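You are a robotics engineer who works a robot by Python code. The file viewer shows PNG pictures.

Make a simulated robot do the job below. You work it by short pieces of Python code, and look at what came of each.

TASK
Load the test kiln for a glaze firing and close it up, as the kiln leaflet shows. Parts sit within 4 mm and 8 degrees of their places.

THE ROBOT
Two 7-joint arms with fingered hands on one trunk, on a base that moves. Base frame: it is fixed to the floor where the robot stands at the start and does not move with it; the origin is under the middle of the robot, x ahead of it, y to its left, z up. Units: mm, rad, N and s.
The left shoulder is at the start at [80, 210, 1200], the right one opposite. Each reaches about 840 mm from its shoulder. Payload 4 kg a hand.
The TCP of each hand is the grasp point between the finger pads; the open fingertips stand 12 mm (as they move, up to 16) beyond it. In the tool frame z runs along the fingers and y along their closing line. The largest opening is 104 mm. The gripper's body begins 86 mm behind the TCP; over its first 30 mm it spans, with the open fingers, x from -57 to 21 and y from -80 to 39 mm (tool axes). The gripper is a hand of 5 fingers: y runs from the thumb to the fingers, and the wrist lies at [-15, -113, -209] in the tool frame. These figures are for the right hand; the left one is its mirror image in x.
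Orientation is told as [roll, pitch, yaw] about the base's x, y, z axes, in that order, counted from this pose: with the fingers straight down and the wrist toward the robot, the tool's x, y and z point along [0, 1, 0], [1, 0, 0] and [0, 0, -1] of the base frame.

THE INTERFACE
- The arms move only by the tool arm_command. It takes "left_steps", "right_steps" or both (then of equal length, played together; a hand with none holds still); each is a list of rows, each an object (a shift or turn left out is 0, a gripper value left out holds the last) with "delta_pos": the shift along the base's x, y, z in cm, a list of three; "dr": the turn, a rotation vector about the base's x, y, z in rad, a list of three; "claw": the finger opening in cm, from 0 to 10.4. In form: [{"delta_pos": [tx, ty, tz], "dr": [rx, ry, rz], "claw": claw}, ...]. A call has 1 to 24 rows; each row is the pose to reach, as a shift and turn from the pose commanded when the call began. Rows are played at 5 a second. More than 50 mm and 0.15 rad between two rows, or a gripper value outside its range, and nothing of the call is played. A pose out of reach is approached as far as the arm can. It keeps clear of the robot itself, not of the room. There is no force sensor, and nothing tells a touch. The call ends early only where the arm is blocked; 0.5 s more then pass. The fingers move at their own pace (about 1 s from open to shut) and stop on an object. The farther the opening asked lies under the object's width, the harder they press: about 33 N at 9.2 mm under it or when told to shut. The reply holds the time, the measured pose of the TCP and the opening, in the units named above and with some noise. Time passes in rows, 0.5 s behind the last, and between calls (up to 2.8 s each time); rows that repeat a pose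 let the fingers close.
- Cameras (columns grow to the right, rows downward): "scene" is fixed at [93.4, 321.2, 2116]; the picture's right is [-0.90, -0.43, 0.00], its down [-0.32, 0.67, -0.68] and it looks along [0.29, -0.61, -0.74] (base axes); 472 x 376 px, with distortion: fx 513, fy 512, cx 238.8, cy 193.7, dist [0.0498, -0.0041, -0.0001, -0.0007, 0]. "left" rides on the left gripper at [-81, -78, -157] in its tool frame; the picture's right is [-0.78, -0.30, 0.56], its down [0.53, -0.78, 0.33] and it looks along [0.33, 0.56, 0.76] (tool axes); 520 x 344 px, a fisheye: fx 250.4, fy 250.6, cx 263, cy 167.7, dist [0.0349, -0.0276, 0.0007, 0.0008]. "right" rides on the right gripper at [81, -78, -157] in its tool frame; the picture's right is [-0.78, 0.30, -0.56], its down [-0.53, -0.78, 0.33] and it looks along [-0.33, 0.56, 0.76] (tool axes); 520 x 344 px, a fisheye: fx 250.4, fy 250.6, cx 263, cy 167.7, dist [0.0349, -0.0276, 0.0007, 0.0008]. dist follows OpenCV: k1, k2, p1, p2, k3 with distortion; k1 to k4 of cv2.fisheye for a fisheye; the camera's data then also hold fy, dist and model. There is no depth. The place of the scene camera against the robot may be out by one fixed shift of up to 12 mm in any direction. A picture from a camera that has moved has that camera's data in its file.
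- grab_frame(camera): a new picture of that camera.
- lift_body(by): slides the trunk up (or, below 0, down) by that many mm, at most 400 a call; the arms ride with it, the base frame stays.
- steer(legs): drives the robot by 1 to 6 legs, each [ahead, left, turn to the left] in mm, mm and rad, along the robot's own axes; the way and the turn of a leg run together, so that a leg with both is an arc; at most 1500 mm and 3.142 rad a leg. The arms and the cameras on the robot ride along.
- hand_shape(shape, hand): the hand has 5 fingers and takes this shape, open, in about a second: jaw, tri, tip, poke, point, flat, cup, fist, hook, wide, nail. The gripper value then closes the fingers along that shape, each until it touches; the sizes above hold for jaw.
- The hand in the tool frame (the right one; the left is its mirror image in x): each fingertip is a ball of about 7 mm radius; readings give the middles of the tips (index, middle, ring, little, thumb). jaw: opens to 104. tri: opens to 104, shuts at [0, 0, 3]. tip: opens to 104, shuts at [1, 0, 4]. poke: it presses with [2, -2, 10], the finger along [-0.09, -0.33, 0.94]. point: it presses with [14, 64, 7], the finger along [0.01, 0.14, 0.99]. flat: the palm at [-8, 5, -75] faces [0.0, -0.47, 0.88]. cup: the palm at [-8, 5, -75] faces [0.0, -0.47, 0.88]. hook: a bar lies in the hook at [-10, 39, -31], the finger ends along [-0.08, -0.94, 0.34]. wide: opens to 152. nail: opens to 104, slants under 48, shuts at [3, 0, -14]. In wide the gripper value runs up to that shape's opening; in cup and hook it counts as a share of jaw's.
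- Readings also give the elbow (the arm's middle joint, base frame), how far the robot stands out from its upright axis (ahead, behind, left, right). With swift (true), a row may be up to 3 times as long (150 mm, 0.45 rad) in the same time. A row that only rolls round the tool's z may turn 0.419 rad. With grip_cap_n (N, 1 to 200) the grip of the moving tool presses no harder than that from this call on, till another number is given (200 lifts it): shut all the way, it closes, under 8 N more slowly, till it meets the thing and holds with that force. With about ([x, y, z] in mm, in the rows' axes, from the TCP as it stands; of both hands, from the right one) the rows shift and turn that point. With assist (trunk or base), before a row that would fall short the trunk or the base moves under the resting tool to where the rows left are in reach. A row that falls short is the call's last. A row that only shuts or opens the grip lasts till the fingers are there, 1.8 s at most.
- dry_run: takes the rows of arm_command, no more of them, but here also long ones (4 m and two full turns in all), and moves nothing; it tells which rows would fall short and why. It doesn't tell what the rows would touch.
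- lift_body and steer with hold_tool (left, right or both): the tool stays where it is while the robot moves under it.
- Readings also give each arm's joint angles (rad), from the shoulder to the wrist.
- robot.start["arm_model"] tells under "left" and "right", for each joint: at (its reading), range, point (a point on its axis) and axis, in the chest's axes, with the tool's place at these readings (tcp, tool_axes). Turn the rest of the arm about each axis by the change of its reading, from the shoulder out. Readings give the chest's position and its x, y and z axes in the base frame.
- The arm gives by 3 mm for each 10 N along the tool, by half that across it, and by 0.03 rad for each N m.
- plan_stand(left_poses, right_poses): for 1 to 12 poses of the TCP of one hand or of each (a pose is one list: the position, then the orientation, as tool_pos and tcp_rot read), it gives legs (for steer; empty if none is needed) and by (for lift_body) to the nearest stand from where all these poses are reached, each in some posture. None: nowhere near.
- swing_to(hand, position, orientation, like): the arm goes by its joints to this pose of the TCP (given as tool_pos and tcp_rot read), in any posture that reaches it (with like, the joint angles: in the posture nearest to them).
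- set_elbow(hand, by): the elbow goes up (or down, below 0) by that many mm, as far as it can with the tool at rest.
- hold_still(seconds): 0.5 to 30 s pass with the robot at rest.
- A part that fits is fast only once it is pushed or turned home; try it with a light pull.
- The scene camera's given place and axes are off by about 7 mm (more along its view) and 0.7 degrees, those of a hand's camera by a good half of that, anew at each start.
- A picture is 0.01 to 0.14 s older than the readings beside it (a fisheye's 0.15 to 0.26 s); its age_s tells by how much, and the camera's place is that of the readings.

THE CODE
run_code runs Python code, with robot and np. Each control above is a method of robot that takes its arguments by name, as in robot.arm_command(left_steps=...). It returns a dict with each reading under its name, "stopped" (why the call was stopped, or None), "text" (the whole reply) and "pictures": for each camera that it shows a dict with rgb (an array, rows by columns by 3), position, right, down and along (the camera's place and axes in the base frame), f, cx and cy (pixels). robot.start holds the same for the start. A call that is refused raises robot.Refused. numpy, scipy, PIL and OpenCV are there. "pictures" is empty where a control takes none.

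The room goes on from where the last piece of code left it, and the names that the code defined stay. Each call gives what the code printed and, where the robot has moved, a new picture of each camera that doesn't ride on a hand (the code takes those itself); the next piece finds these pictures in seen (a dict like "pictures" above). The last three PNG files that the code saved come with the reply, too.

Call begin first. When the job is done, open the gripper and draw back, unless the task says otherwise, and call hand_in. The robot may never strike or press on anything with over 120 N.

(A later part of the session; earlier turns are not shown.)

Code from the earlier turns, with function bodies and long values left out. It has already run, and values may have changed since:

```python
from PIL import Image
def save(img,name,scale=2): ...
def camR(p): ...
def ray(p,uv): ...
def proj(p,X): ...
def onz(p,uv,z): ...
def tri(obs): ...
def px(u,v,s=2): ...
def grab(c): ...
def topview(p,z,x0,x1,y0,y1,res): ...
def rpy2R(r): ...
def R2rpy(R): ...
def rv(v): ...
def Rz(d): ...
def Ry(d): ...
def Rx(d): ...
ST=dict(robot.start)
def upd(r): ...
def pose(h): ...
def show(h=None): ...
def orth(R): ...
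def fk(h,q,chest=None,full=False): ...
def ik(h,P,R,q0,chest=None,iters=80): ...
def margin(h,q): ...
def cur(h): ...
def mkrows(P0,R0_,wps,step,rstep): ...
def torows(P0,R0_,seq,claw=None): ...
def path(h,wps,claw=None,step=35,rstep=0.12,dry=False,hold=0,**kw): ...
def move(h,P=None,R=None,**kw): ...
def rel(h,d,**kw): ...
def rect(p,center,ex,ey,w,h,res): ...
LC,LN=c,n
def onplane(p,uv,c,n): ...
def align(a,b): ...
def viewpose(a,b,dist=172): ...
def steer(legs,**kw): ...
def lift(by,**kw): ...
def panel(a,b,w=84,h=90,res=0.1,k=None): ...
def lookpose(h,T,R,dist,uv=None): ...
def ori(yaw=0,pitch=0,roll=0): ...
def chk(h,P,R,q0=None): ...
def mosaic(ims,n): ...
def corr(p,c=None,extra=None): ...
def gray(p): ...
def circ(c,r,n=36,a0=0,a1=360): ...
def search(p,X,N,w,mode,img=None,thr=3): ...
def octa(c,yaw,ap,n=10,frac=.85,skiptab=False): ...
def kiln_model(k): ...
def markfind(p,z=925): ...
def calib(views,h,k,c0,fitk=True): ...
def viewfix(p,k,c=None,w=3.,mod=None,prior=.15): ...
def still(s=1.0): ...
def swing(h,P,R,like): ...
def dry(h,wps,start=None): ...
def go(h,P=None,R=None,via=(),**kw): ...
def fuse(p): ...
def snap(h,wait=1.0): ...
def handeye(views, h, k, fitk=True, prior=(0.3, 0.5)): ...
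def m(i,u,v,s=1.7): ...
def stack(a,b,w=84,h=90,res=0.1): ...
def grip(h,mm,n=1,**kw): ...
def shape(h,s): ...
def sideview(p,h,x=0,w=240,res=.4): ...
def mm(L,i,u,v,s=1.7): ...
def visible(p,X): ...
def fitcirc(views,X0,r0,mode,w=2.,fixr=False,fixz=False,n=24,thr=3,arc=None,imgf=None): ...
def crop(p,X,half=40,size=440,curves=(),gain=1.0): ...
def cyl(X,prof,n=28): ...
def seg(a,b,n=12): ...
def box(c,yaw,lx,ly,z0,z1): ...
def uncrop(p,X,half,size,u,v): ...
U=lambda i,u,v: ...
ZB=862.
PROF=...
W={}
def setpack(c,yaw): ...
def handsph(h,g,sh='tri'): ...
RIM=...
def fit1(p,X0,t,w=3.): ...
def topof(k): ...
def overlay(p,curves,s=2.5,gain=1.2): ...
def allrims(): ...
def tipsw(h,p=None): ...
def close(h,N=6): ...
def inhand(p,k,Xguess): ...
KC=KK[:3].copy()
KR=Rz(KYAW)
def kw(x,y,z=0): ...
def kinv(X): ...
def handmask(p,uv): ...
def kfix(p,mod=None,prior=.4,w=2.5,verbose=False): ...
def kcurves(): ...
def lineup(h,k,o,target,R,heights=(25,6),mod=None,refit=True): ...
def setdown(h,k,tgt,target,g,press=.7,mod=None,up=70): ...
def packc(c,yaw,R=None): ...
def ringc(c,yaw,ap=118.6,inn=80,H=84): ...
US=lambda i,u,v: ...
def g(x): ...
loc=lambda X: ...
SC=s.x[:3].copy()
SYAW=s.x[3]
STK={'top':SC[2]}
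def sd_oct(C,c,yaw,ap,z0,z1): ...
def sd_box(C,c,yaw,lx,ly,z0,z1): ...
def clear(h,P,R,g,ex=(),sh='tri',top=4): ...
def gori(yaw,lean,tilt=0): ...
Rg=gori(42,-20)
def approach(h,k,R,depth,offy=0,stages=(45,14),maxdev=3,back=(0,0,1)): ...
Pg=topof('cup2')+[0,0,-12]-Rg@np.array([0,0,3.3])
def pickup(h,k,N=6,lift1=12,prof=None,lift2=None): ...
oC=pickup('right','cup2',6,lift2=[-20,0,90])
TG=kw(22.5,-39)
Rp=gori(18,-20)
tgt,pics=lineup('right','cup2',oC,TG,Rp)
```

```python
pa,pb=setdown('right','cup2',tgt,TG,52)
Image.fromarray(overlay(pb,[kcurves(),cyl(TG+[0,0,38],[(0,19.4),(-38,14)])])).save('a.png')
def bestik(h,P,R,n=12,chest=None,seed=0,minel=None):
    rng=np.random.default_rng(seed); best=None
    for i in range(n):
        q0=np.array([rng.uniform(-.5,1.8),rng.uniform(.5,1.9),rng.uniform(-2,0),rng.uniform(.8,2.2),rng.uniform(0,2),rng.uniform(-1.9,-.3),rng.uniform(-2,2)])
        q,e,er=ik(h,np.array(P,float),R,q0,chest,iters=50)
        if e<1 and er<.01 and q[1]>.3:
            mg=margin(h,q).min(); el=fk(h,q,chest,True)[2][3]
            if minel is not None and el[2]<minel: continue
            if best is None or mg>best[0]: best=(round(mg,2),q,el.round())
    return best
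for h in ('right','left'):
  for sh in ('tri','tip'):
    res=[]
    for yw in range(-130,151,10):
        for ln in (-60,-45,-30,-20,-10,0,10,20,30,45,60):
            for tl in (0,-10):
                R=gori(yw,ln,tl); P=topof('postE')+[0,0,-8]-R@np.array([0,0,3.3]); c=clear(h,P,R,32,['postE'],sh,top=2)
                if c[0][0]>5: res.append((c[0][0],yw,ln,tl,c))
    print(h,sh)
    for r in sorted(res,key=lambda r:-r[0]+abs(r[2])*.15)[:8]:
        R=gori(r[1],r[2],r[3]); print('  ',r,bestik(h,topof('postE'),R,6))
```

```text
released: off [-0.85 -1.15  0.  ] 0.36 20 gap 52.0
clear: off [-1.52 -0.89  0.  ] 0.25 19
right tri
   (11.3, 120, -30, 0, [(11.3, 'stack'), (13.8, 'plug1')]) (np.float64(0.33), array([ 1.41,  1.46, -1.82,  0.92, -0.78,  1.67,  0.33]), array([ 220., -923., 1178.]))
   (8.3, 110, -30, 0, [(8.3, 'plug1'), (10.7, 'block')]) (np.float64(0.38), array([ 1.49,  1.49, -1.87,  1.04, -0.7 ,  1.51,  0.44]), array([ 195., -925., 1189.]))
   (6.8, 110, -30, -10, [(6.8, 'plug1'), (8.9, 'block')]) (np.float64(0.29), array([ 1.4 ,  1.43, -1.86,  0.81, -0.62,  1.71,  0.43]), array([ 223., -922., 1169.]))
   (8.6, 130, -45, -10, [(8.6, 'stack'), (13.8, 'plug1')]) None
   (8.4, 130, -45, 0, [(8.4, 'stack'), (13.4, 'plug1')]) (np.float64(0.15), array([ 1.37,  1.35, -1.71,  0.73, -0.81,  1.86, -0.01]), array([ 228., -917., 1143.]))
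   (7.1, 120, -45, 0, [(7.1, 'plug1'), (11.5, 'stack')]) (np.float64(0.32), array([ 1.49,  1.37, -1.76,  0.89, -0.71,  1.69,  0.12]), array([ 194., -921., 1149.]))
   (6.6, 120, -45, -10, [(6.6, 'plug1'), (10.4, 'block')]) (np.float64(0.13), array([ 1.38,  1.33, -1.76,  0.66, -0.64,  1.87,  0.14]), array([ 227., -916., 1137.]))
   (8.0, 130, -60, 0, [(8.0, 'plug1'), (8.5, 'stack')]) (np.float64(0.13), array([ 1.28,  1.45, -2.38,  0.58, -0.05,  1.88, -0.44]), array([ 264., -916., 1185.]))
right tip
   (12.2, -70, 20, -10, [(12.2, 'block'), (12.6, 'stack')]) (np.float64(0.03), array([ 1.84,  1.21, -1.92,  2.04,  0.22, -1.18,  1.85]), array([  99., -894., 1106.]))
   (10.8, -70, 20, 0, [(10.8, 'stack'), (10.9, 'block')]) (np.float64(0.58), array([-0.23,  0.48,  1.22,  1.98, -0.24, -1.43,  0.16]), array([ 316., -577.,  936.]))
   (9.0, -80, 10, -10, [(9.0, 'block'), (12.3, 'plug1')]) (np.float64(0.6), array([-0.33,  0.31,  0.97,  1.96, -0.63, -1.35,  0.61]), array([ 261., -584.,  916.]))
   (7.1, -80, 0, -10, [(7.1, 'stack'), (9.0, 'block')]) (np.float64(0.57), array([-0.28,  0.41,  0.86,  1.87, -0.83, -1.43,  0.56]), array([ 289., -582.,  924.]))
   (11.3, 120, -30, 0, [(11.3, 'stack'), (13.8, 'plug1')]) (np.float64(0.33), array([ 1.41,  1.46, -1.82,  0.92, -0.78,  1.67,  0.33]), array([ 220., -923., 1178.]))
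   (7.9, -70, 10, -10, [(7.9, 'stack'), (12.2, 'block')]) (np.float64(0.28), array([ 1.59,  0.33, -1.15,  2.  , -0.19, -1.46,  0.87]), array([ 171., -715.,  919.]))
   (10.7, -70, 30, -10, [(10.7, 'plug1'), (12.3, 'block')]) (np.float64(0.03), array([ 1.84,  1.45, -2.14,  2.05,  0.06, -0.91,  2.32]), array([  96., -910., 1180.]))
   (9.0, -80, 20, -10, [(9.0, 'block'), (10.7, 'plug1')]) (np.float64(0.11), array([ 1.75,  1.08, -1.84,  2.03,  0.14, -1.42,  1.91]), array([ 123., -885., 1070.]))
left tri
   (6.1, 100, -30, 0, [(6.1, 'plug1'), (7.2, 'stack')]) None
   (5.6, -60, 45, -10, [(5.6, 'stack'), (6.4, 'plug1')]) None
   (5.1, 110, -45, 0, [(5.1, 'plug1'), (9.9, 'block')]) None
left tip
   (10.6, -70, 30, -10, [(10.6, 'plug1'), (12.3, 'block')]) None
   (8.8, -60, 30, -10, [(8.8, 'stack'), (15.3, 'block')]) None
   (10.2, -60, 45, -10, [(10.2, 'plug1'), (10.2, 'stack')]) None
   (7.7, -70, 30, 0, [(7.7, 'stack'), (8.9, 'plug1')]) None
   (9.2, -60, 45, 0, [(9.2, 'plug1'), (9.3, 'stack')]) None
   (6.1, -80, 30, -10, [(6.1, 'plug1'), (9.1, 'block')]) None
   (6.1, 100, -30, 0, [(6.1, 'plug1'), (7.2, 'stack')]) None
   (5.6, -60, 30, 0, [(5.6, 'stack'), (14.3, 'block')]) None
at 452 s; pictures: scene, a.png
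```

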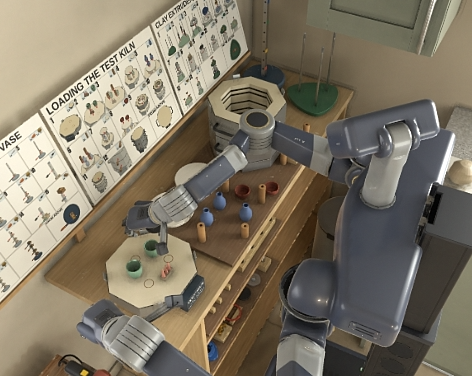

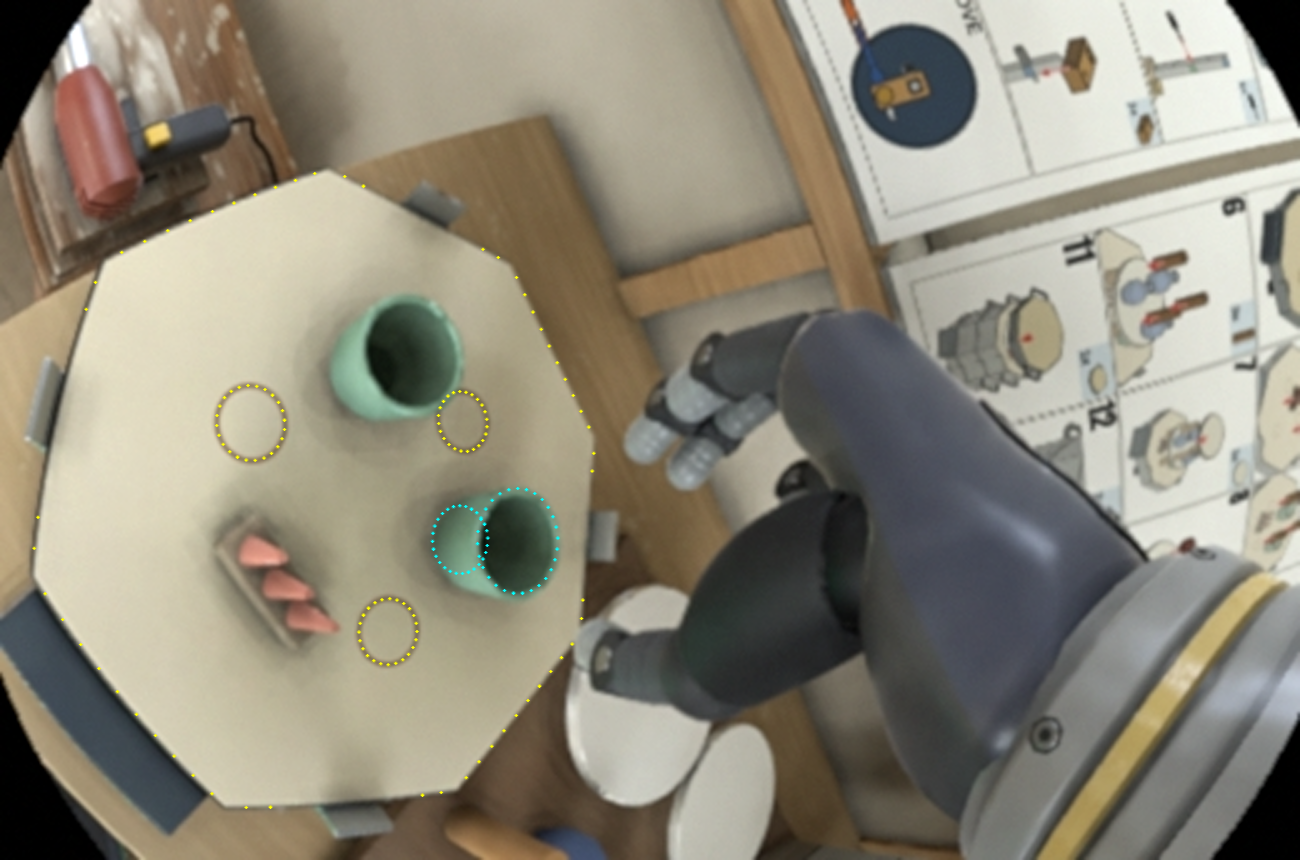

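```python
MK={'rear':kw(53,0),'FL':kw(-26.5,45.9),'FR':kw(-26.5,-45.9)}
for nm,T in MK.items():
    for h in ('left','right'):
        res=[]
        for yw in range(-130,131,5):
            R=gori(yw,0); P=T+[0,0,48-8+3.3]; c=clear(h,P,R,32,[],top=2); res.append((c[0][0],yw,c))
        print(nm,h,[ (r[1],r[0]) for r in res if r[0]>4])
for k in ('postB','postC'):
    res=[]
    for yw in range(-90,61,10):
        c=clear('left',topof(k)+[0,0,-4.7],gori(yw,0),32,[k],top=2); res.append((yw,c[0]))
    print(k,res)
R=gori(-4,-30); print([ (yw,clear('right',MK['rear']+[0,0,43],gori(yw,-30),32,['postE'],top=1)) for yw in (-20,-10,0,10,20)])
print([ (yw,clear('right',MK['FR']+[0,0,43],gori(yw,-30),32,['postE'],top=1)) for yw in (40,50,60,70,80,120,130)])
```

```text
rear left [(-25, 5.0), (-20, 6.6), (-15, 8.3), (-10, 10.1), (-5, 11.9), (0, 11.7), (5, 9.9), (10, 8.1), (15, 6.5), (20, 5.1)]
rear right [(-25, 5.0), (-20, 6.6), (-15, 8.2), (-10, 10.1), (-5, 11.9), (0, 11.8), (5, 10.0), (10, 8.2), (15, 6.6), (20, 5.2)]
FL left [(-100, 4.6), (-95, 7.1), (-90, 9.6), (-85, 10.7), (-80, 8.6), (-75, 6.6), (-70, 4.7), (50, 5.9), (55, 7.0), (60, 8.2), (65, 9.7), (70, 11.5), (75, 13.4), (80, 15.5), (85, 17.7), (90, 19.9), (95, 19.5), (100, 17.6), (105, 15.6), (110, 13.7), (115, 11.8), (120, 9.9), (125, 8.0), (130, 6.3)]
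FL right [(-100, 4.6), (-95, 7.1), (-90, 9.6), (-85, 10.7), (-80, 8.6), (-75, 6.6), (-70, 4.7), (50, 5.9), (55, 6.6), (60, 7.6), (65, 9.0), (70, 10.7), (75, 12.6), (80, 14.6), (85, 16.8), (90, 19.0), (95, 19.5), (100, 17.6), (105, 15.6), (110, 13.7), (115, 11.8), (120, 9.9), (125, 8.0), (130, 6.3)]
FR left [(-130, 8.5), (-125, 10.4), (-120, 12.3), (-115, 14.2), (-110, 16.2), (-105, 18.1), (-100, 20.0), (-95, 17.9), (-90, 15.7), (-85, 13.6), (-80, 11.6), (-75, 9.8), (-70, 8.3), (-65, 7.1), (-60, 6.0), (65, 5.2), (70, 7.2), (75, 9.2), (80, 11.0), (85, 8.4), (90, 5.9)]
FR right [(-130, 8.5), (-125, 10.4), (-120, 12.3), (-115, 14.2), (-110, 16.2), (-105, 18.1), (-100, 20.0), (-95, 18.8), (-90, 16.7), (-85, 14.5), (-80, 12.4), (-75, 10.5), (-70, 8.9), (-65, 7.5), (-60, 6.0), (65, 5.2), (70, 7.2), (75, 9.2), (80, 11.0), (85, 8.4), (90, 5.9)]
postB [(-90, (11.4, 'vase3')), (-80, (10.2, 'vase3')), (-70, (11.7, 'vase3')), (-60, (10.7, 'vase3')), (-50, (10.4, 'vase3')), (-40, (12.7, 'vase3')), (-30, (17.1, 'vase3')), (-20, (22.4, 'vase3')), (-10, (26.5, 'vase3')), (0, (30.5, 'vase3')), (10, (32.8, 'board')), (20, (32.8, 'board')), (30, (32.8, 'board')), (40, (32.8, 'board')), (50, (32.8, 'board')), (60, (32.8, 'board'))]
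postC [(-90, (10.8, 'handles')), (-80, (10.0, 'handles')), (-70, (10.7, 'handles')), (-60, (7.9, 'shelf2')), (-50, (5.4, 'shelf2')), (-40, (3.6, 'shelf2')), (-30, (2.6, 'shelf2')), (-20, (2.2, 'shelf2')), (-10, (2.2, 'shelf2')), (0, (2.4, 'shelf2')), (10, (2.9, 'shelf2')), (20, (-11.3, 'stack')), (30, (-28.3, 'stack')), (40, (-28.5, 'stack')), (50, (-28.5, 'stack')), (60, (-28.5, 'stack'))]
[(-20, [(5.2, 'cup1')]), (-10, [(8.1, 'cup1')]), (0, [(10.5, 'cup2')]), (10, [(7.1, 'cup2')]), (20, [(4.3, 'cup2')])]
[(40, [(0.5, 'cup2')]), (50, [(2.0, 'cup2')]), (60, [(4.6, 'cup2')]), (70, [(8.0, 'cup2')]), (80, [(6.9, 'cone0')]), (120, [(-0.1, 'cone0')]), (130, [(2.4, 'cone0')])]
at 452 s; pictures: none, as the robot has not moved
```

```python
go('right',[430,-850,1150],gori(30,-10),via=[([600,-480,1120],gori(25,-15))])
grip('left',33)
Rg=gori(-12,0)
go('left',topof('postB')+[0,0,110],Rg,via=[([560,-330,1100],gori(-15,0))])
pics=approach('left','postB',Rg,8.5,-1)
oB=pickup('left','postB',5,lift2=[0,0,60]); show('left')
```

```text
stage 45 part [ 0.16 -0.09  0.  ] 0.39 24 err [0.06 0.31 1.15]
 stage 14 part [-1.3 -0.1  0. ] 0.33 24 err [-0.35 -0.2  -0.49]
 stage 0 part [-1.36 -0.55  0.  ] 0.26 24 err [-0.4 -0.8  0.1]
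gap 13.8 [[-8.5, 11.6, 4.0], [7.2, 14.0, 4.4], [24.8, -6.1, -63.4], [37.4, -6.1, -69.5], [-0.3, -17.0, 3.2]]
[ 0.84 -2.15 -5.58] [-2.47  0.95  0.  ] 0.36 24
[ 1.15 -2.45 -5.58] 0.44 22 gap 14.2
left [ 493.2 -554.2  976.6] [ -0.1   0.3 -12.4] gap 14.2 q [-0.14  1.65 -1.66  1.72  0.99 -1.53  1.69] elb [ 489.4 -236.7 1217.5]
base [110.5, -420.8, -0.0] chest [112.0, -422.6, 1194.7] t 473.7
at 474 s; pictures: scene, a.png
```

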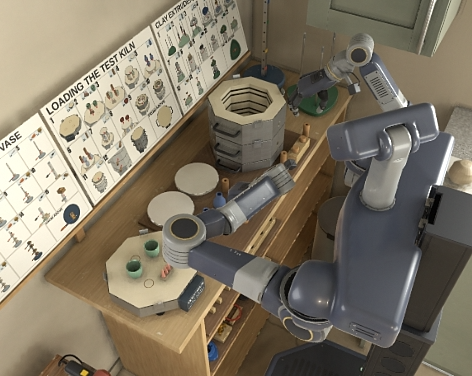

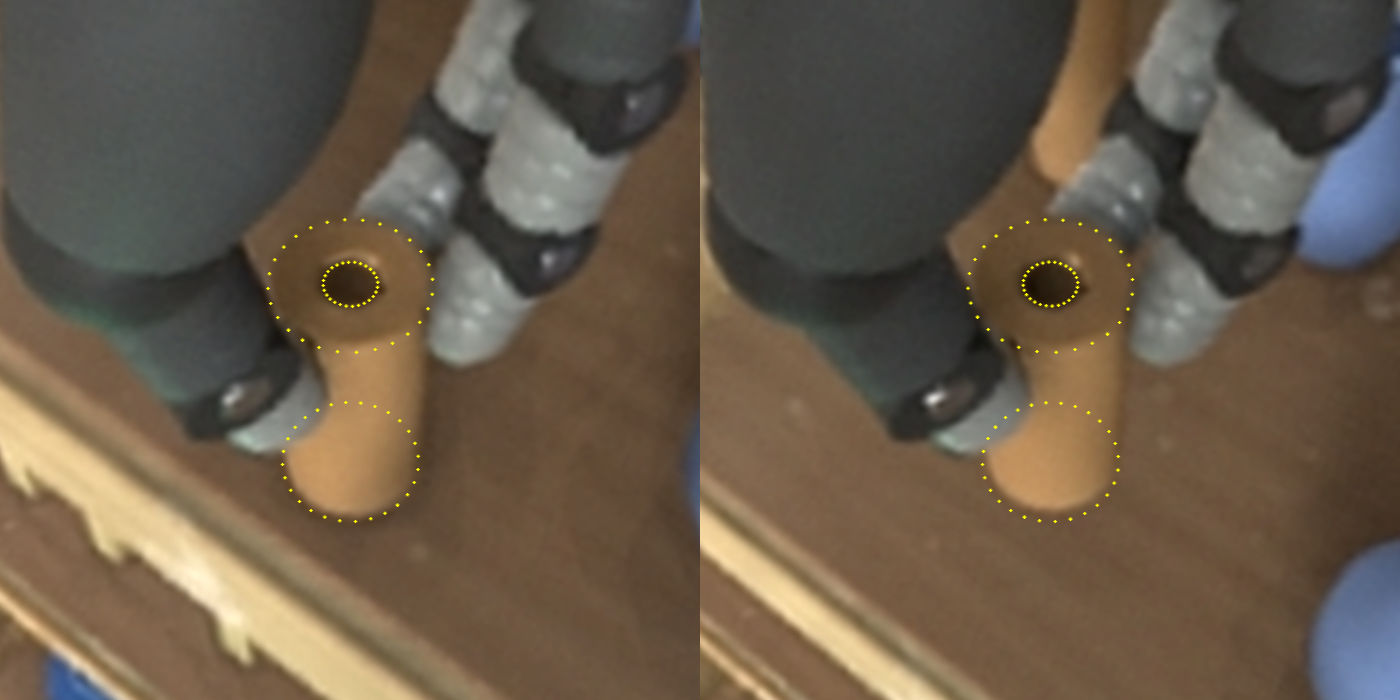

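```python
TG=MK['FL']; Rp=gori(-84,0)
print(dry('left',[([500,-500,1060],gori(-30,0)),(TG+[0,0,130],Rp),(TG+[0,0,40],Rp)]))
go('left',TG+[0,0,130],Rp,via=[([500,-520,1050],gori(-20,0))]); show('left')
tgt,pics=lineup('left','postB',oB,TG,Rp,heights=(35,6))
Image.fromarray(mosaic([crop(corr(a),TG+[0,0,25+s],70,800,[kcurves(),cyl(TG+[0,0,48+s],[(0,11),(-48,11)])],1.2) for a,s in zip(pics,(35,6))],2)).save('a.png')
```

```text
(True, 'every row is in reach')
left [ 639.7 -255.6 1048.4] [ -0.4   0.2 -84.2] gap 14.1 q [ 0.74  1.49 -1.21  1.25  1.91 -1.51 -0.93] elb [ 397.5    6.2 1162.8]
base [110.5, -420.8, -0.0] chest [113.3, -421.0, 1192.3] t 477.4
  in hand [ 1.15 -2.05 -5.58] 0.22 24
 height 35 fix (array([-0.74, -0.44,  0.02]), 78, 0.09) err [ 0.72  0.76 -0.29]
  in hand [ 1.12 -2.1  -5.58] 0.32 24
 height 6 fix (array([-0.04,  0.81,  0.34]), 72, 0.17) err [ 0.25  0.34 -0.33]
at 482 s; pictures: scene, a.png
```

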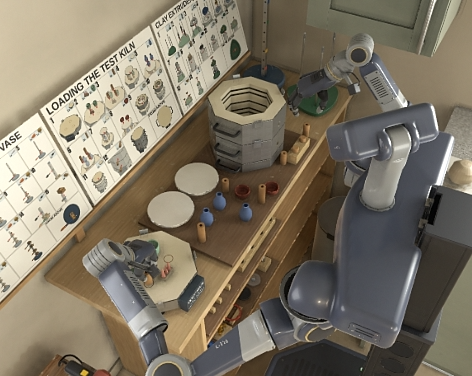

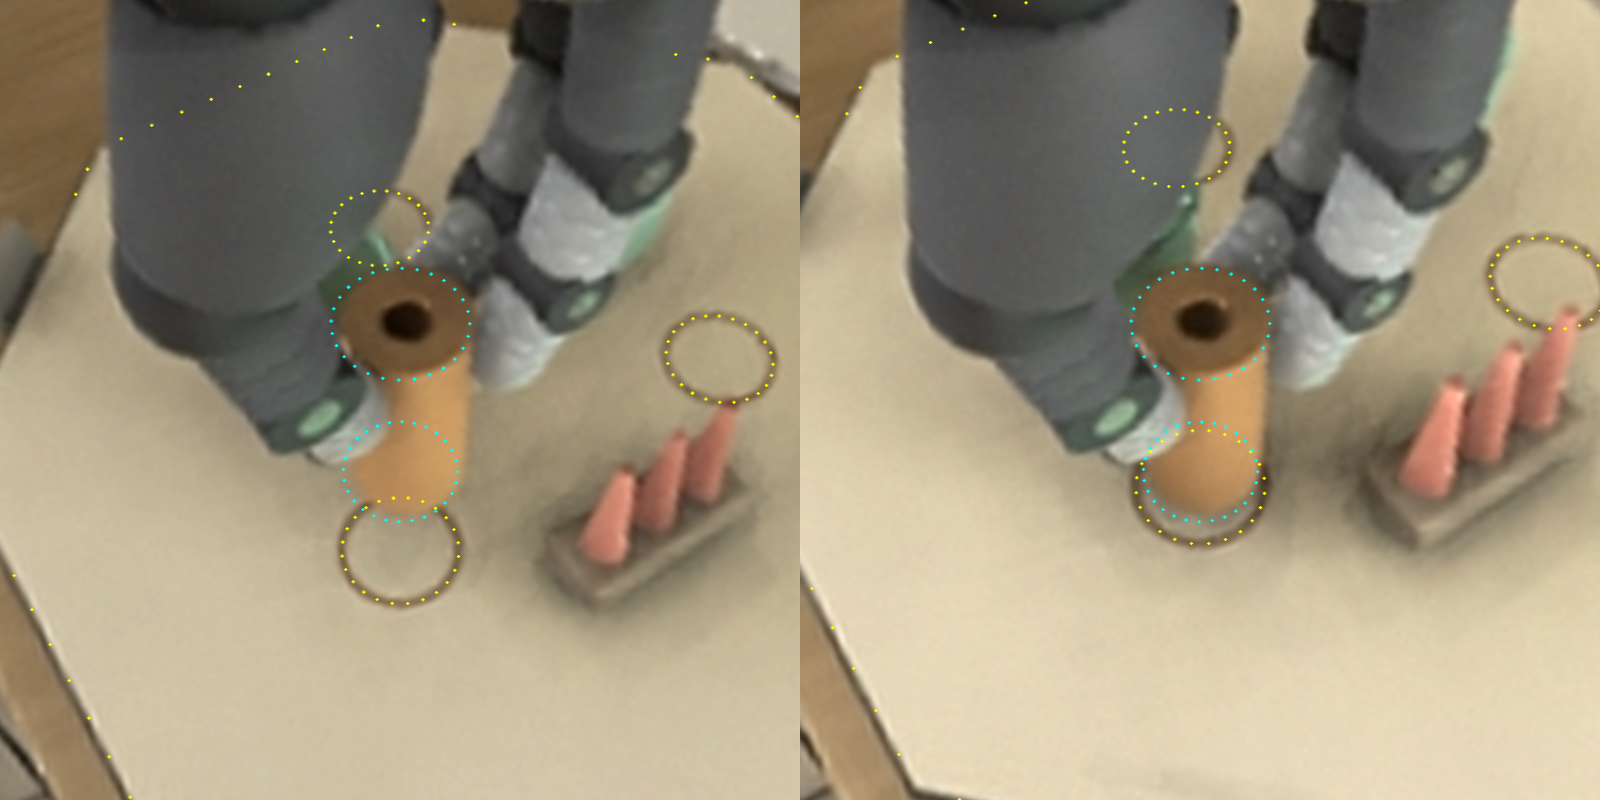

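```python
pa,pb=setdown('left','postB',tgt,TG,32,press=1.5,up=80)
Image.fromarray(mosaic([crop(corr(a),TG+[0,0,25],70,800,[kcurves(),cyl(TG+[0,0,48],[(0,11),(-48,11)])],1.2) for a in (pa,pb)],2)).save('a.png')
```

```text
released: off [ 0.54 -0.86  0.  ] 0.07 24 gap 32.1
clear: off [ 0.76 -0.93  0.  ] 0.18 24
at 489 s; pictures: scene, a.png
```

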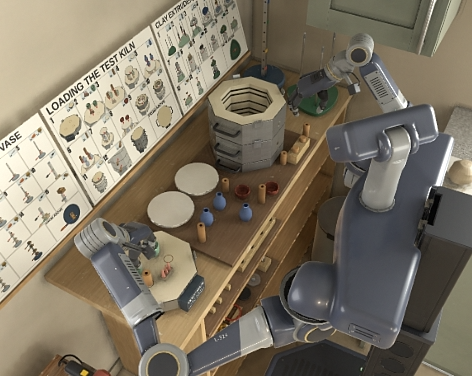

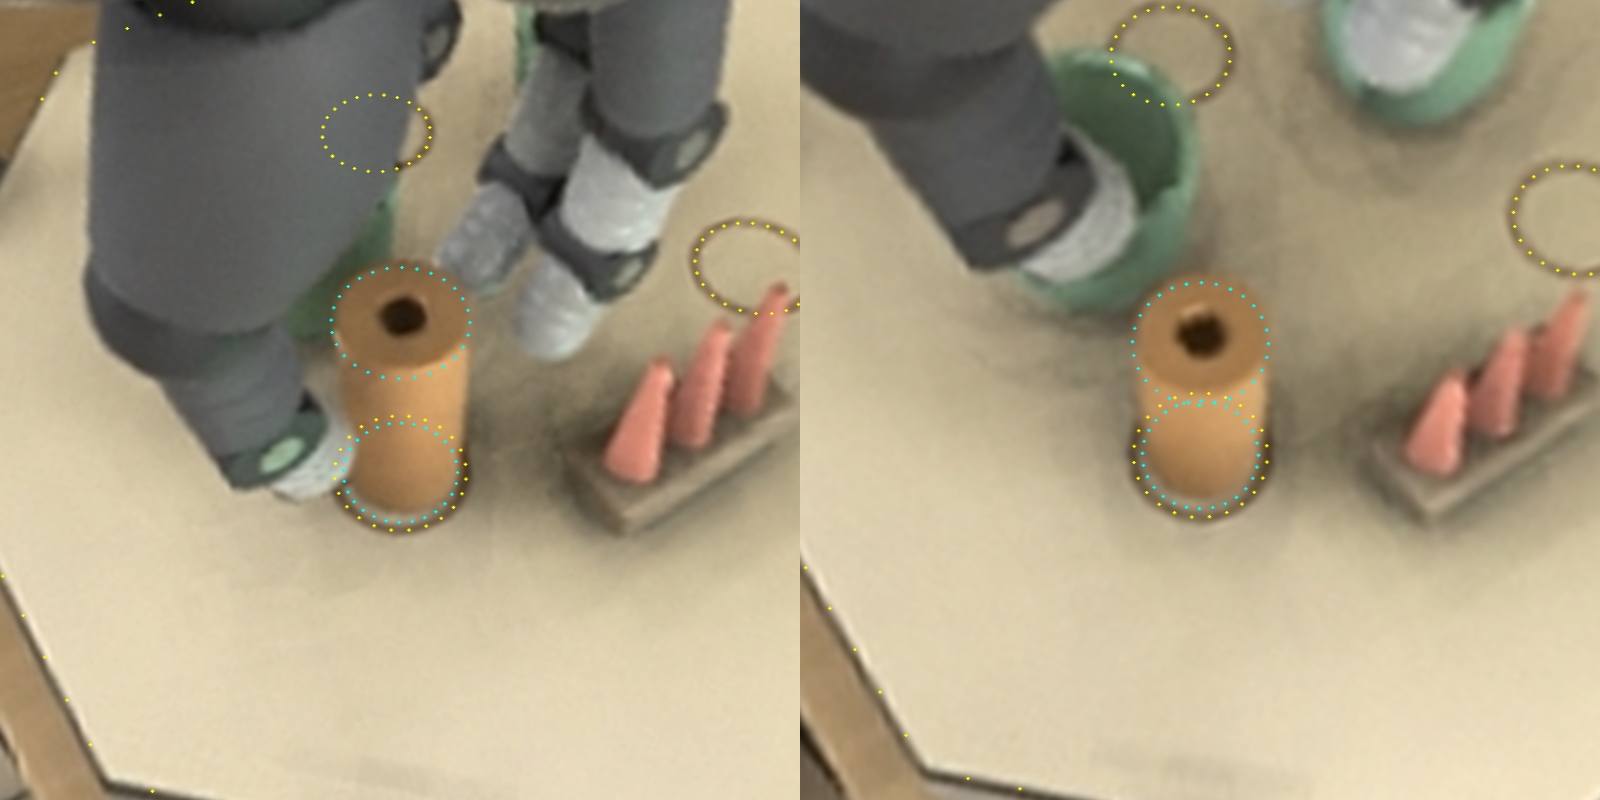

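```python
Rg=gori(-68,0); Pg=topof('postC')+[0,0,-5]
for s in (0,14,45,80): print(clear('left',Pg+[0,0,s],Rg,33,['postC']))
print(dry('left',[(Pg+[0,100,120],Rg),(Pg+[0,0,60],Rg),(Pg,Rg)]))
go('left',Pg+[0,10,75],Rg,via=[(Pg+[0,150,130],Rg)]); show('left')
pics=approach('left','postC',Rg,8.5,-1.5)
oB=pickup('left','postC',5,lift2=[0,15,70]); show('left')
```

```text
[(10.3, 'shelf2'), (10.7, 'handles'), (23.6, 'vase2'), (29.6, 'bowl1')]
[(10.7, 'handles'), (20.1, 'shelf2'), (26.9, 'vase2'), (38.3, 'bowl1')]
[(10.7, 'handles'), (40.9, 'vase2'), (46.7, 'stack'), (48.6, 'shelf2')]
[(10.7, 'handles'), (46.7, 'stack'), (64.7, 'vase2'), (82.8, 'shelf2')]
(True, 'every row is in reach')
left [ 630.3 -686.8  979.6] [ -0.2  -0.1 -68. ] gap 32.1 q [-0.37  1.51 -1.44  0.72  1.51 -0.97 -0.13] elb [ 477.3 -300.7 1175.9]
base [110.5, -420.8, -0.0] chest [112.6, -421.5, 1193.2] t 492.6
 stage 45 part [ 0.17 -0.16  0.  ] 0.45 24 err [0.71 1.63 0.08]
 stage 14 part [0.28 1.23 0.  ] 0.09 19 err [-0.11  0.3   0.06]
 stage 0 part [-0.    0.45  0.  ] 0.46 23 err [ 0.3   0.5  -0.61]
gap 14.0 [[-8.1, 12.0, 4.5], [9.7, 14.0, 4.2], [25.5, -6.5, -64.5], [36.7, -5.9, -69.7], [-0.1, -17.4, 3.5]]
[ 1.47 -1.18 -4.59] [1.19 0.15 0.  ] 0.33 24
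[ 0.99 -0.97 -4.58] 0.33 24 gap 13.9
left [ 631.6 -683.3  987.2] [ -0.2  -0.1 -68. ] gap 13.9 q [-0.35  1.52 -1.44  0.74  1.52 -0.98 -0.12] elb [ 478.1 -296.5 1177. ]
base [110.5, -420.8, -0.0] chest [113.7, -422.1, 1194.4] t 504.2
at 504 s; pictures: scene, a.png
```

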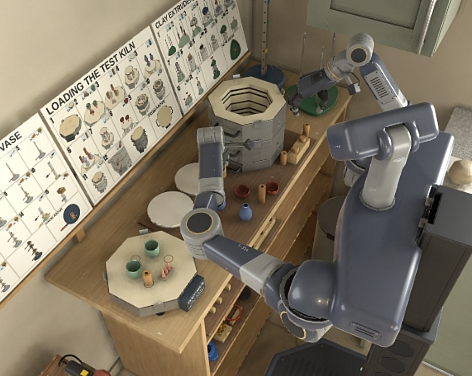

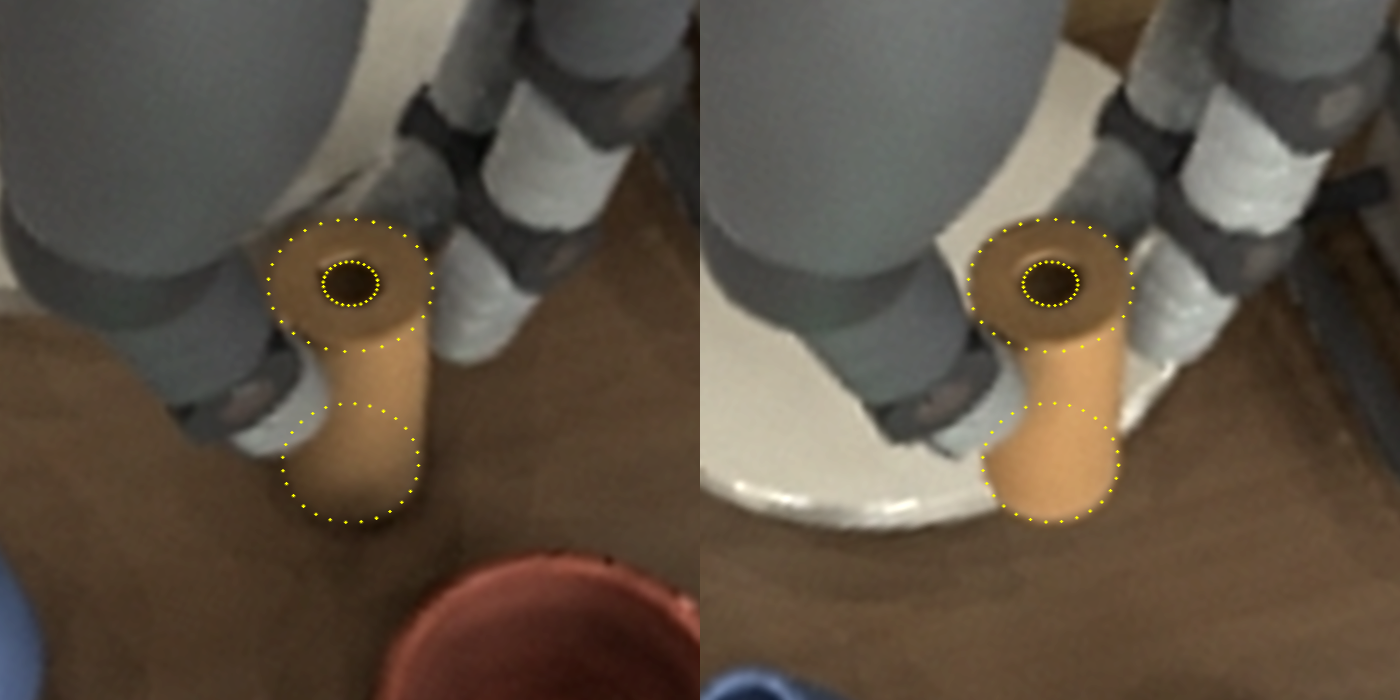

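```python
TG=MK['FR']; Rp=gori(-92,0)
print(clear('left',TG+[0,0,43],Rp,32,['postC']))
go('left',TG+[0,0,130],Rp,via=[([630,-620,1050],gori(-70,0))]); show('left')
tgt,pics=lineup('left','postC',oB,TG,Rp,heights=(35,6))
Image.fromarray(mosaic([crop(corr(a),TG+[0,0,25+s],70,600,[kcurves(),cyl(TG+[0,0,48+s],[(0,11),(-48,11)])],1.2) for a,s in zip(pics,(35,6))],2)).save('a.png')
```

```text
[(16.5, 'cone0'), (19.2, 'cup2'), (21.6, 'cone1'), (30.1, 'cone2')]
left [ 634.1 -349.3 1048.8] [  0.1  -0.2 -92. ] gap 13.9 q [ 0.53  1.49 -1.2   1.24  1.87 -1.48 -0.88] elb [ 438.7  -43.5 1159.8]
base [110.5, -420.8, -0.0] chest [113.1, -419.5, 1191.5] t 506.9
  in hand [ 1.16 -1.08 -4.58] 0.27 24
 height 35 fix (array([ 0.23, -0.65,  0.05]), 78, 0.13) err [1.23 1.33 0.69]
  in hand [ 1.18 -1.11 -4.58] 0.3 24
 height 6 fix (array([-0.93,  0.47,  0.22]), 71, 0.15) err [ 0.26 -0.23 -0.79]
at 511 s; pictures: scene, a.png
```

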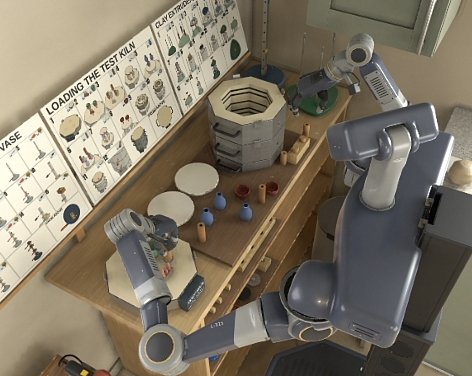

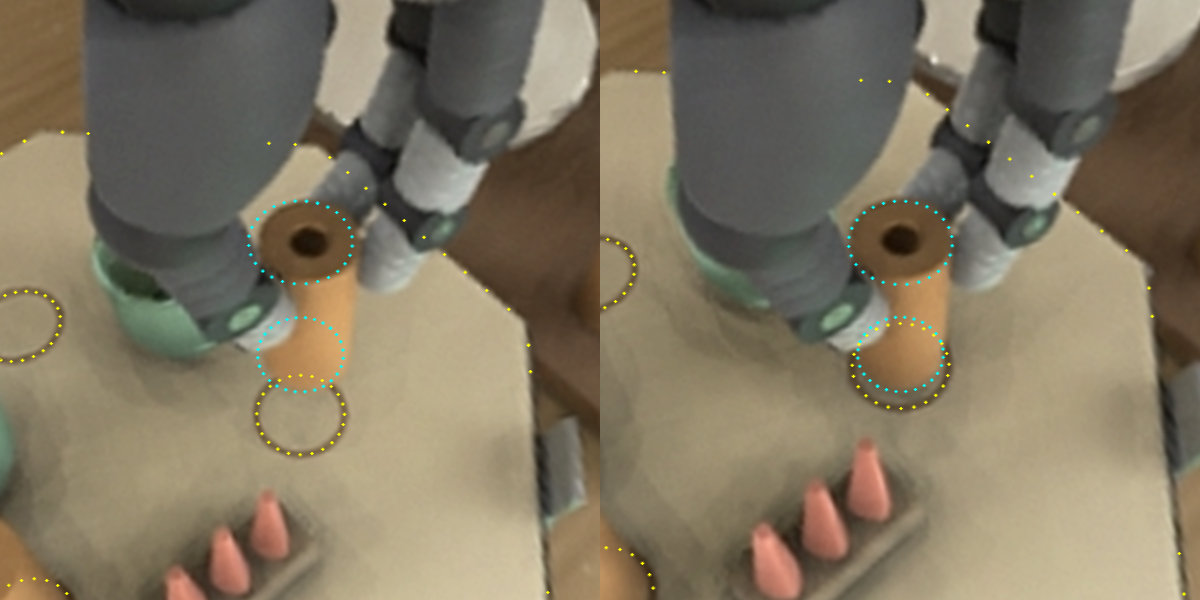

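```python
pa,pb=setdown('left','postC',tgt,TG,32,press=1.2,up=80)
def survey(z,vs=((-80,-5,0,270),(-45,-10,0,270),(-5,-10,0,270),(25,-10,0,270)),mod=None,minz=70):
    out=[]
    for v in vs:
        R=ori(*v[:3]); P=lookpose('left',kw(0,0,z),R,v[3]); P[2]=max(P[2],KC[2]+z+minz); P[0]=min(P[0],735)
        go('left',P,R); out.append(kfix(snap('left'),mod))
    return out
def report(views,targets):
    cs=[corr(p) for p in views]
    for k,T in targets.items():
        t=W[k][1]; H,r,md,thr=RIM[t]; x,e,n=fitcirc(cs,T+[0,0,H],r,md,w=3,thr=thr)
        print(k,'off',KR.T@(x[:3]-T-[0,0,H]),'r',x[3].round(1),e,n)
        if n>=2 and e<.5: W[k][0][:2]=x[:2]
SVs=survey(40)
TGT={'cup1':kw(22.5,39),'cup2':kw(22.5,-39),'postB':MK['FL'],'postC':MK['FR']}
report(SVs,TGT)
Image.fromarray(mosaic([crop(corr(a),kw(0,0,20),100,700,[kcurves(),allrims()],1.1) for a in SVs],2)).save('a.png')
go('left',[540,-20,1150],ori(-20,-10))
Rg=gori(118,-30); Pg=topof('postE')+[0,0,-8]-Rg@np.array([0,0,3.3]); show('right')
print(dry('right',[([440,-860,1060],gori(60,-20)),([440,-860,1020],Rg),(Pg+[-10,5,60],Rg),(Pg,Rg)]))
```

```text
released: off [0.27 0.88 0.  ] 0.21 24 gap 30.6
clear: off [0.31 0.45 0.  ] 0.21 24
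cup1 off [-0.69 -0.16 -0.21] r 19.1 0.17 4
cup2 off [-1.38 -0.52  0.1 ] r 19.0 0.18 4
postB off [ 1.11 -1.25 -1.16] r 4.0 0.19 4
postC off [ 0.8   0.05 -1.06] r 4.0 0.16 4
right [ 430.7 -848.3 1151.2] [-10.   -0.1  29.7] gap 52.0 q [ 1.74  1.38 -0.71  1.85  1.77 -1.79 -0.45] elb [ 128.9 -915.1 1133.4]
base [110.5, -420.8, -0.0] chest [111.3, -418.6, 1201.3] t 530.6
(True, 'every row is in reach')
at 531 s; pictures: scene, a.png
```

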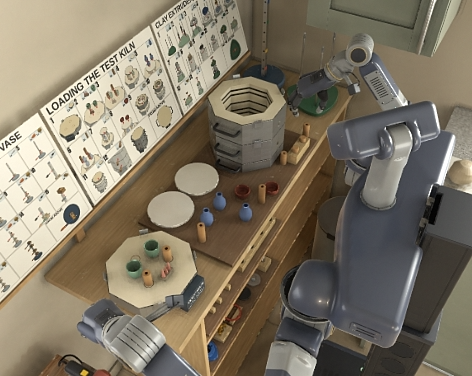

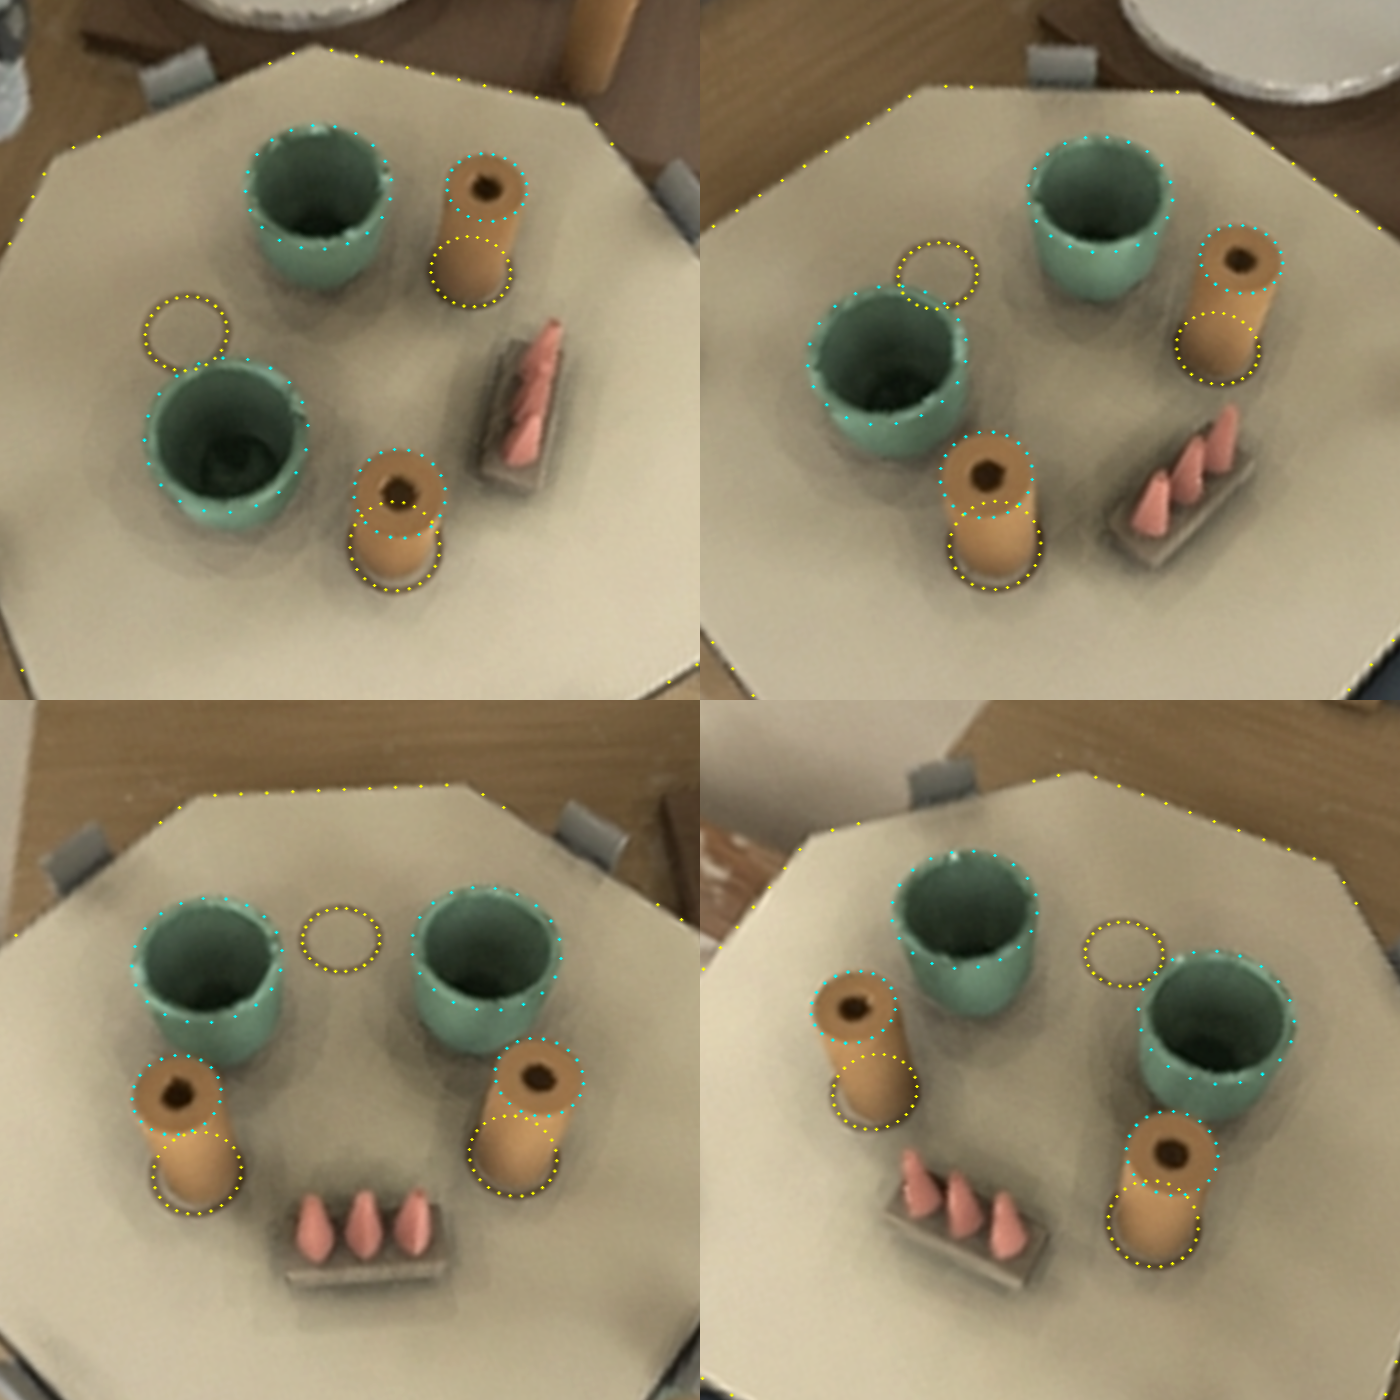

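```python
def pathclear(h,wps,g,ex=(),sh='tri',verbose=True):
    P0,R0_=cur(h); seq=mkrows(P0,R0_,wps,20,.1); q=np.array(ST[h+'_joint angles']); worst=(1e9,); worstarm=(1e9,); mg=9
    for P,R in seq:
        c=clear(h,P,R,g,ex,sh,top=1)[0]
        if c[0]<worst[0]: worst=(c[0],c[1],P.round())
        q,e,er=ik(h,P,R,q); mg=min(mg,margin(h,q).min()); pts=fk(h,q,full=True)[2]
        C=np.vstack([np.linspace(pts[3],pts[4],3),np.linspace(pts[4],pts[5],6),np.linspace(pts[5],pts[6],3),np.linspace(pts[1],pts[3],5)])
        for n,d in (('stack',sd_oct(C,SC,SYAW,120,ZB,STK['top']+15)),('parts',sd_box(C,np.array([660,-800.]),-3.7,400,1300,800,935)),('cab',sd_box(C,np.array([350,-1330.]),-3.7,420,350,1250,2000)),('counter',sd_box(C,np.array([-330,-1130.]),-3.7,800,680,0,910)),('leaflet',(C-LC)@LN)):
            if d.min()-55<worstarm[0]: worstarm=(round(d.min()-55),n,P.round())
    if verbose: print('hand',worst,'arm',worstarm,'jmargin',round(mg,2),'q',q)
    return worst,worstarm
grip('right',32)
wps=[(np.array([440,-860,1060.]),gori(60,-20)),(np.array([450,-860,1020.]),Rg),(Pg+[-12,8,70],Rg)]
pathclear('right',wps,32); pathclear('right',wps+[(Pg+[0,0,45],Rg),(Pg,Rg)],32,['postE'])
go('right',wps[-1][0],wps[-1][1],via=wps[:-1],step=25,rstep=.1); show('right')
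p=snap('right'); Image.fromarray(overlay(p,[allrims()])).save('a.png'); print(fit1(p,topof('postE'),'postS'))
```

```text
hand (24.6, 'stack', array([ 495., -887.,  975.])) arm (13, 'stack', array([ 495., -887.,  975.])) jmargin 0.03 q [ 1.48  1.29 -1.25  1.09  1.98 -1.94 -2.49]
hand (12.1, 'stack', array([ 507., -895.,  950.])) arm (3, 'stack', array([ 507., -895.,  950.])) jmargin 0.03 q [ 1.43  1.2  -1.31  0.95  1.88 -1.86 -2.65]
right [ 495.9 -886.5  975.1] [-30.1  -0.2 118.1] gap 33.2 q [ 1.51  1.34 -1.34  1.12  2.06 -1.89 -2.5 ] elb [ 188.1 -919.9 1128.4]
base [110.5, -420.8, -0.0] chest [111.6, -419.0, 1201.2] t 536.5
(array([ 509.35, -895.86,  910.  ]), 0.16, 24)
at 537 s; pictures: scene, a.png
```

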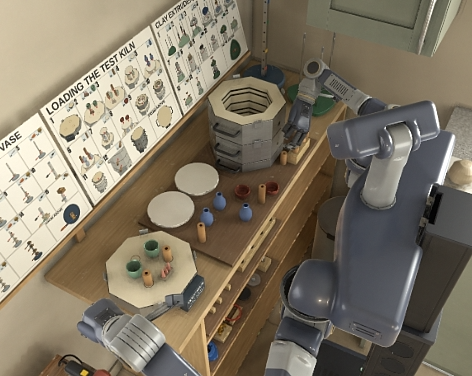

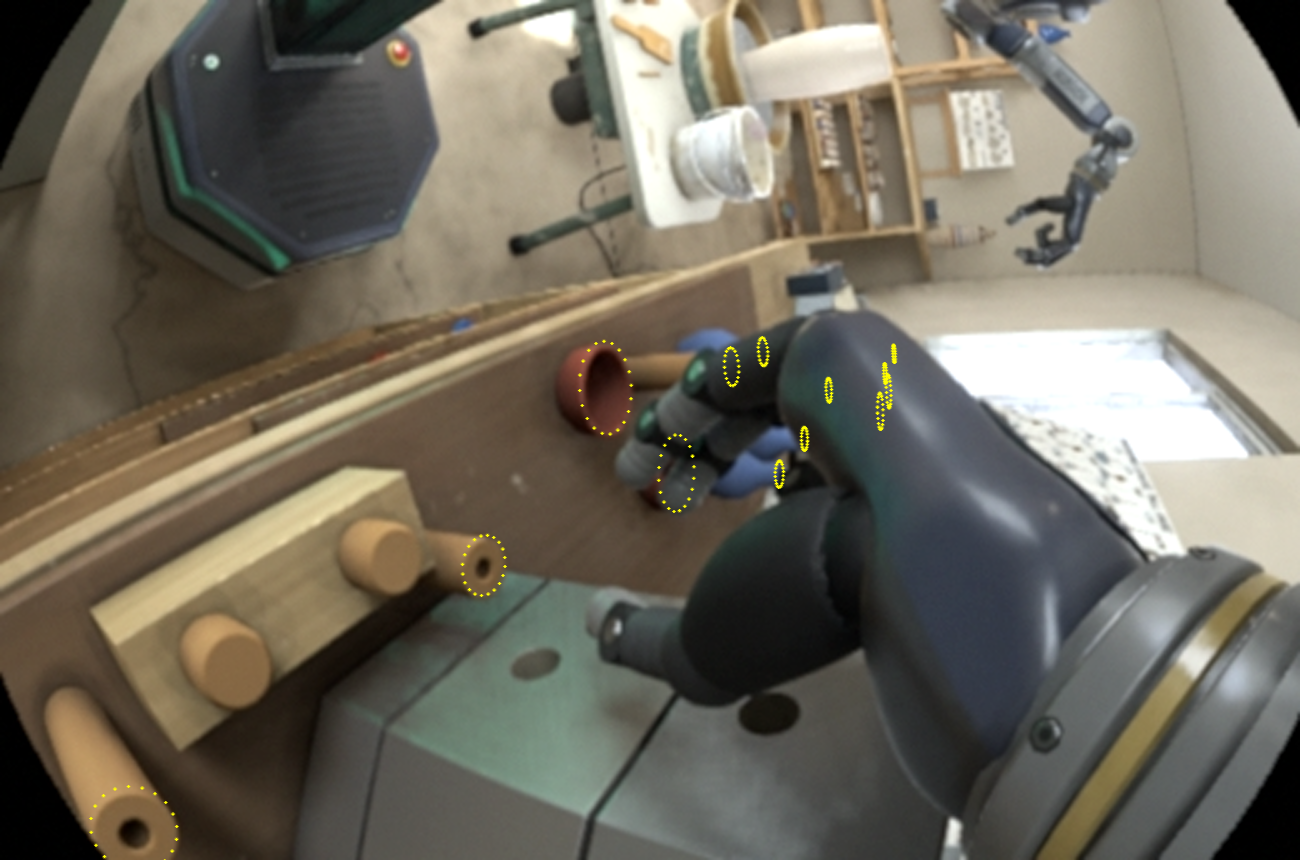

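```python
pics=approach('right','postE',Rg,8.5,-1,stages=(40,14))
Image.fromarray(mosaic([crop(corr(a),topof('postE'),60,550,[cyl(topof('postE'),[(0,11)])],1.5) for a in pics],3)).save('a.png'); show('right')
```

```text
stage 40 part [ 0.34 -1.16  0.  ] 0.18 24 err [-1.12 -2.43 -0.78]
 stage 14 part [ 0.26 -2.28  0.  ] 0.32 22 err [ 0.24 -0.64  0.14]
 stage 0 part [-1.22 -3.84  0.  ] 0.23 24 err [-0.76 -1.8   0.5 ]
Traceback (most recent call last):
  File "code71", line 2, in <module>
    pics=approach('right','postE',Rg,8.5,-1,stages=(40,14))
  File "code59", line 16, in approach
    Image.fromarray(overlay(p,[allrims()])).save('a.png'); raise RuntimeError('part not where expected')
                                                           ^^^^^^^^^^^^^^^^^^^^^^^^^^^^^^^^^^^^^^^^^^^^^
RuntimeError: part not where expected
at 542 s; pictures: scene, a.png
```

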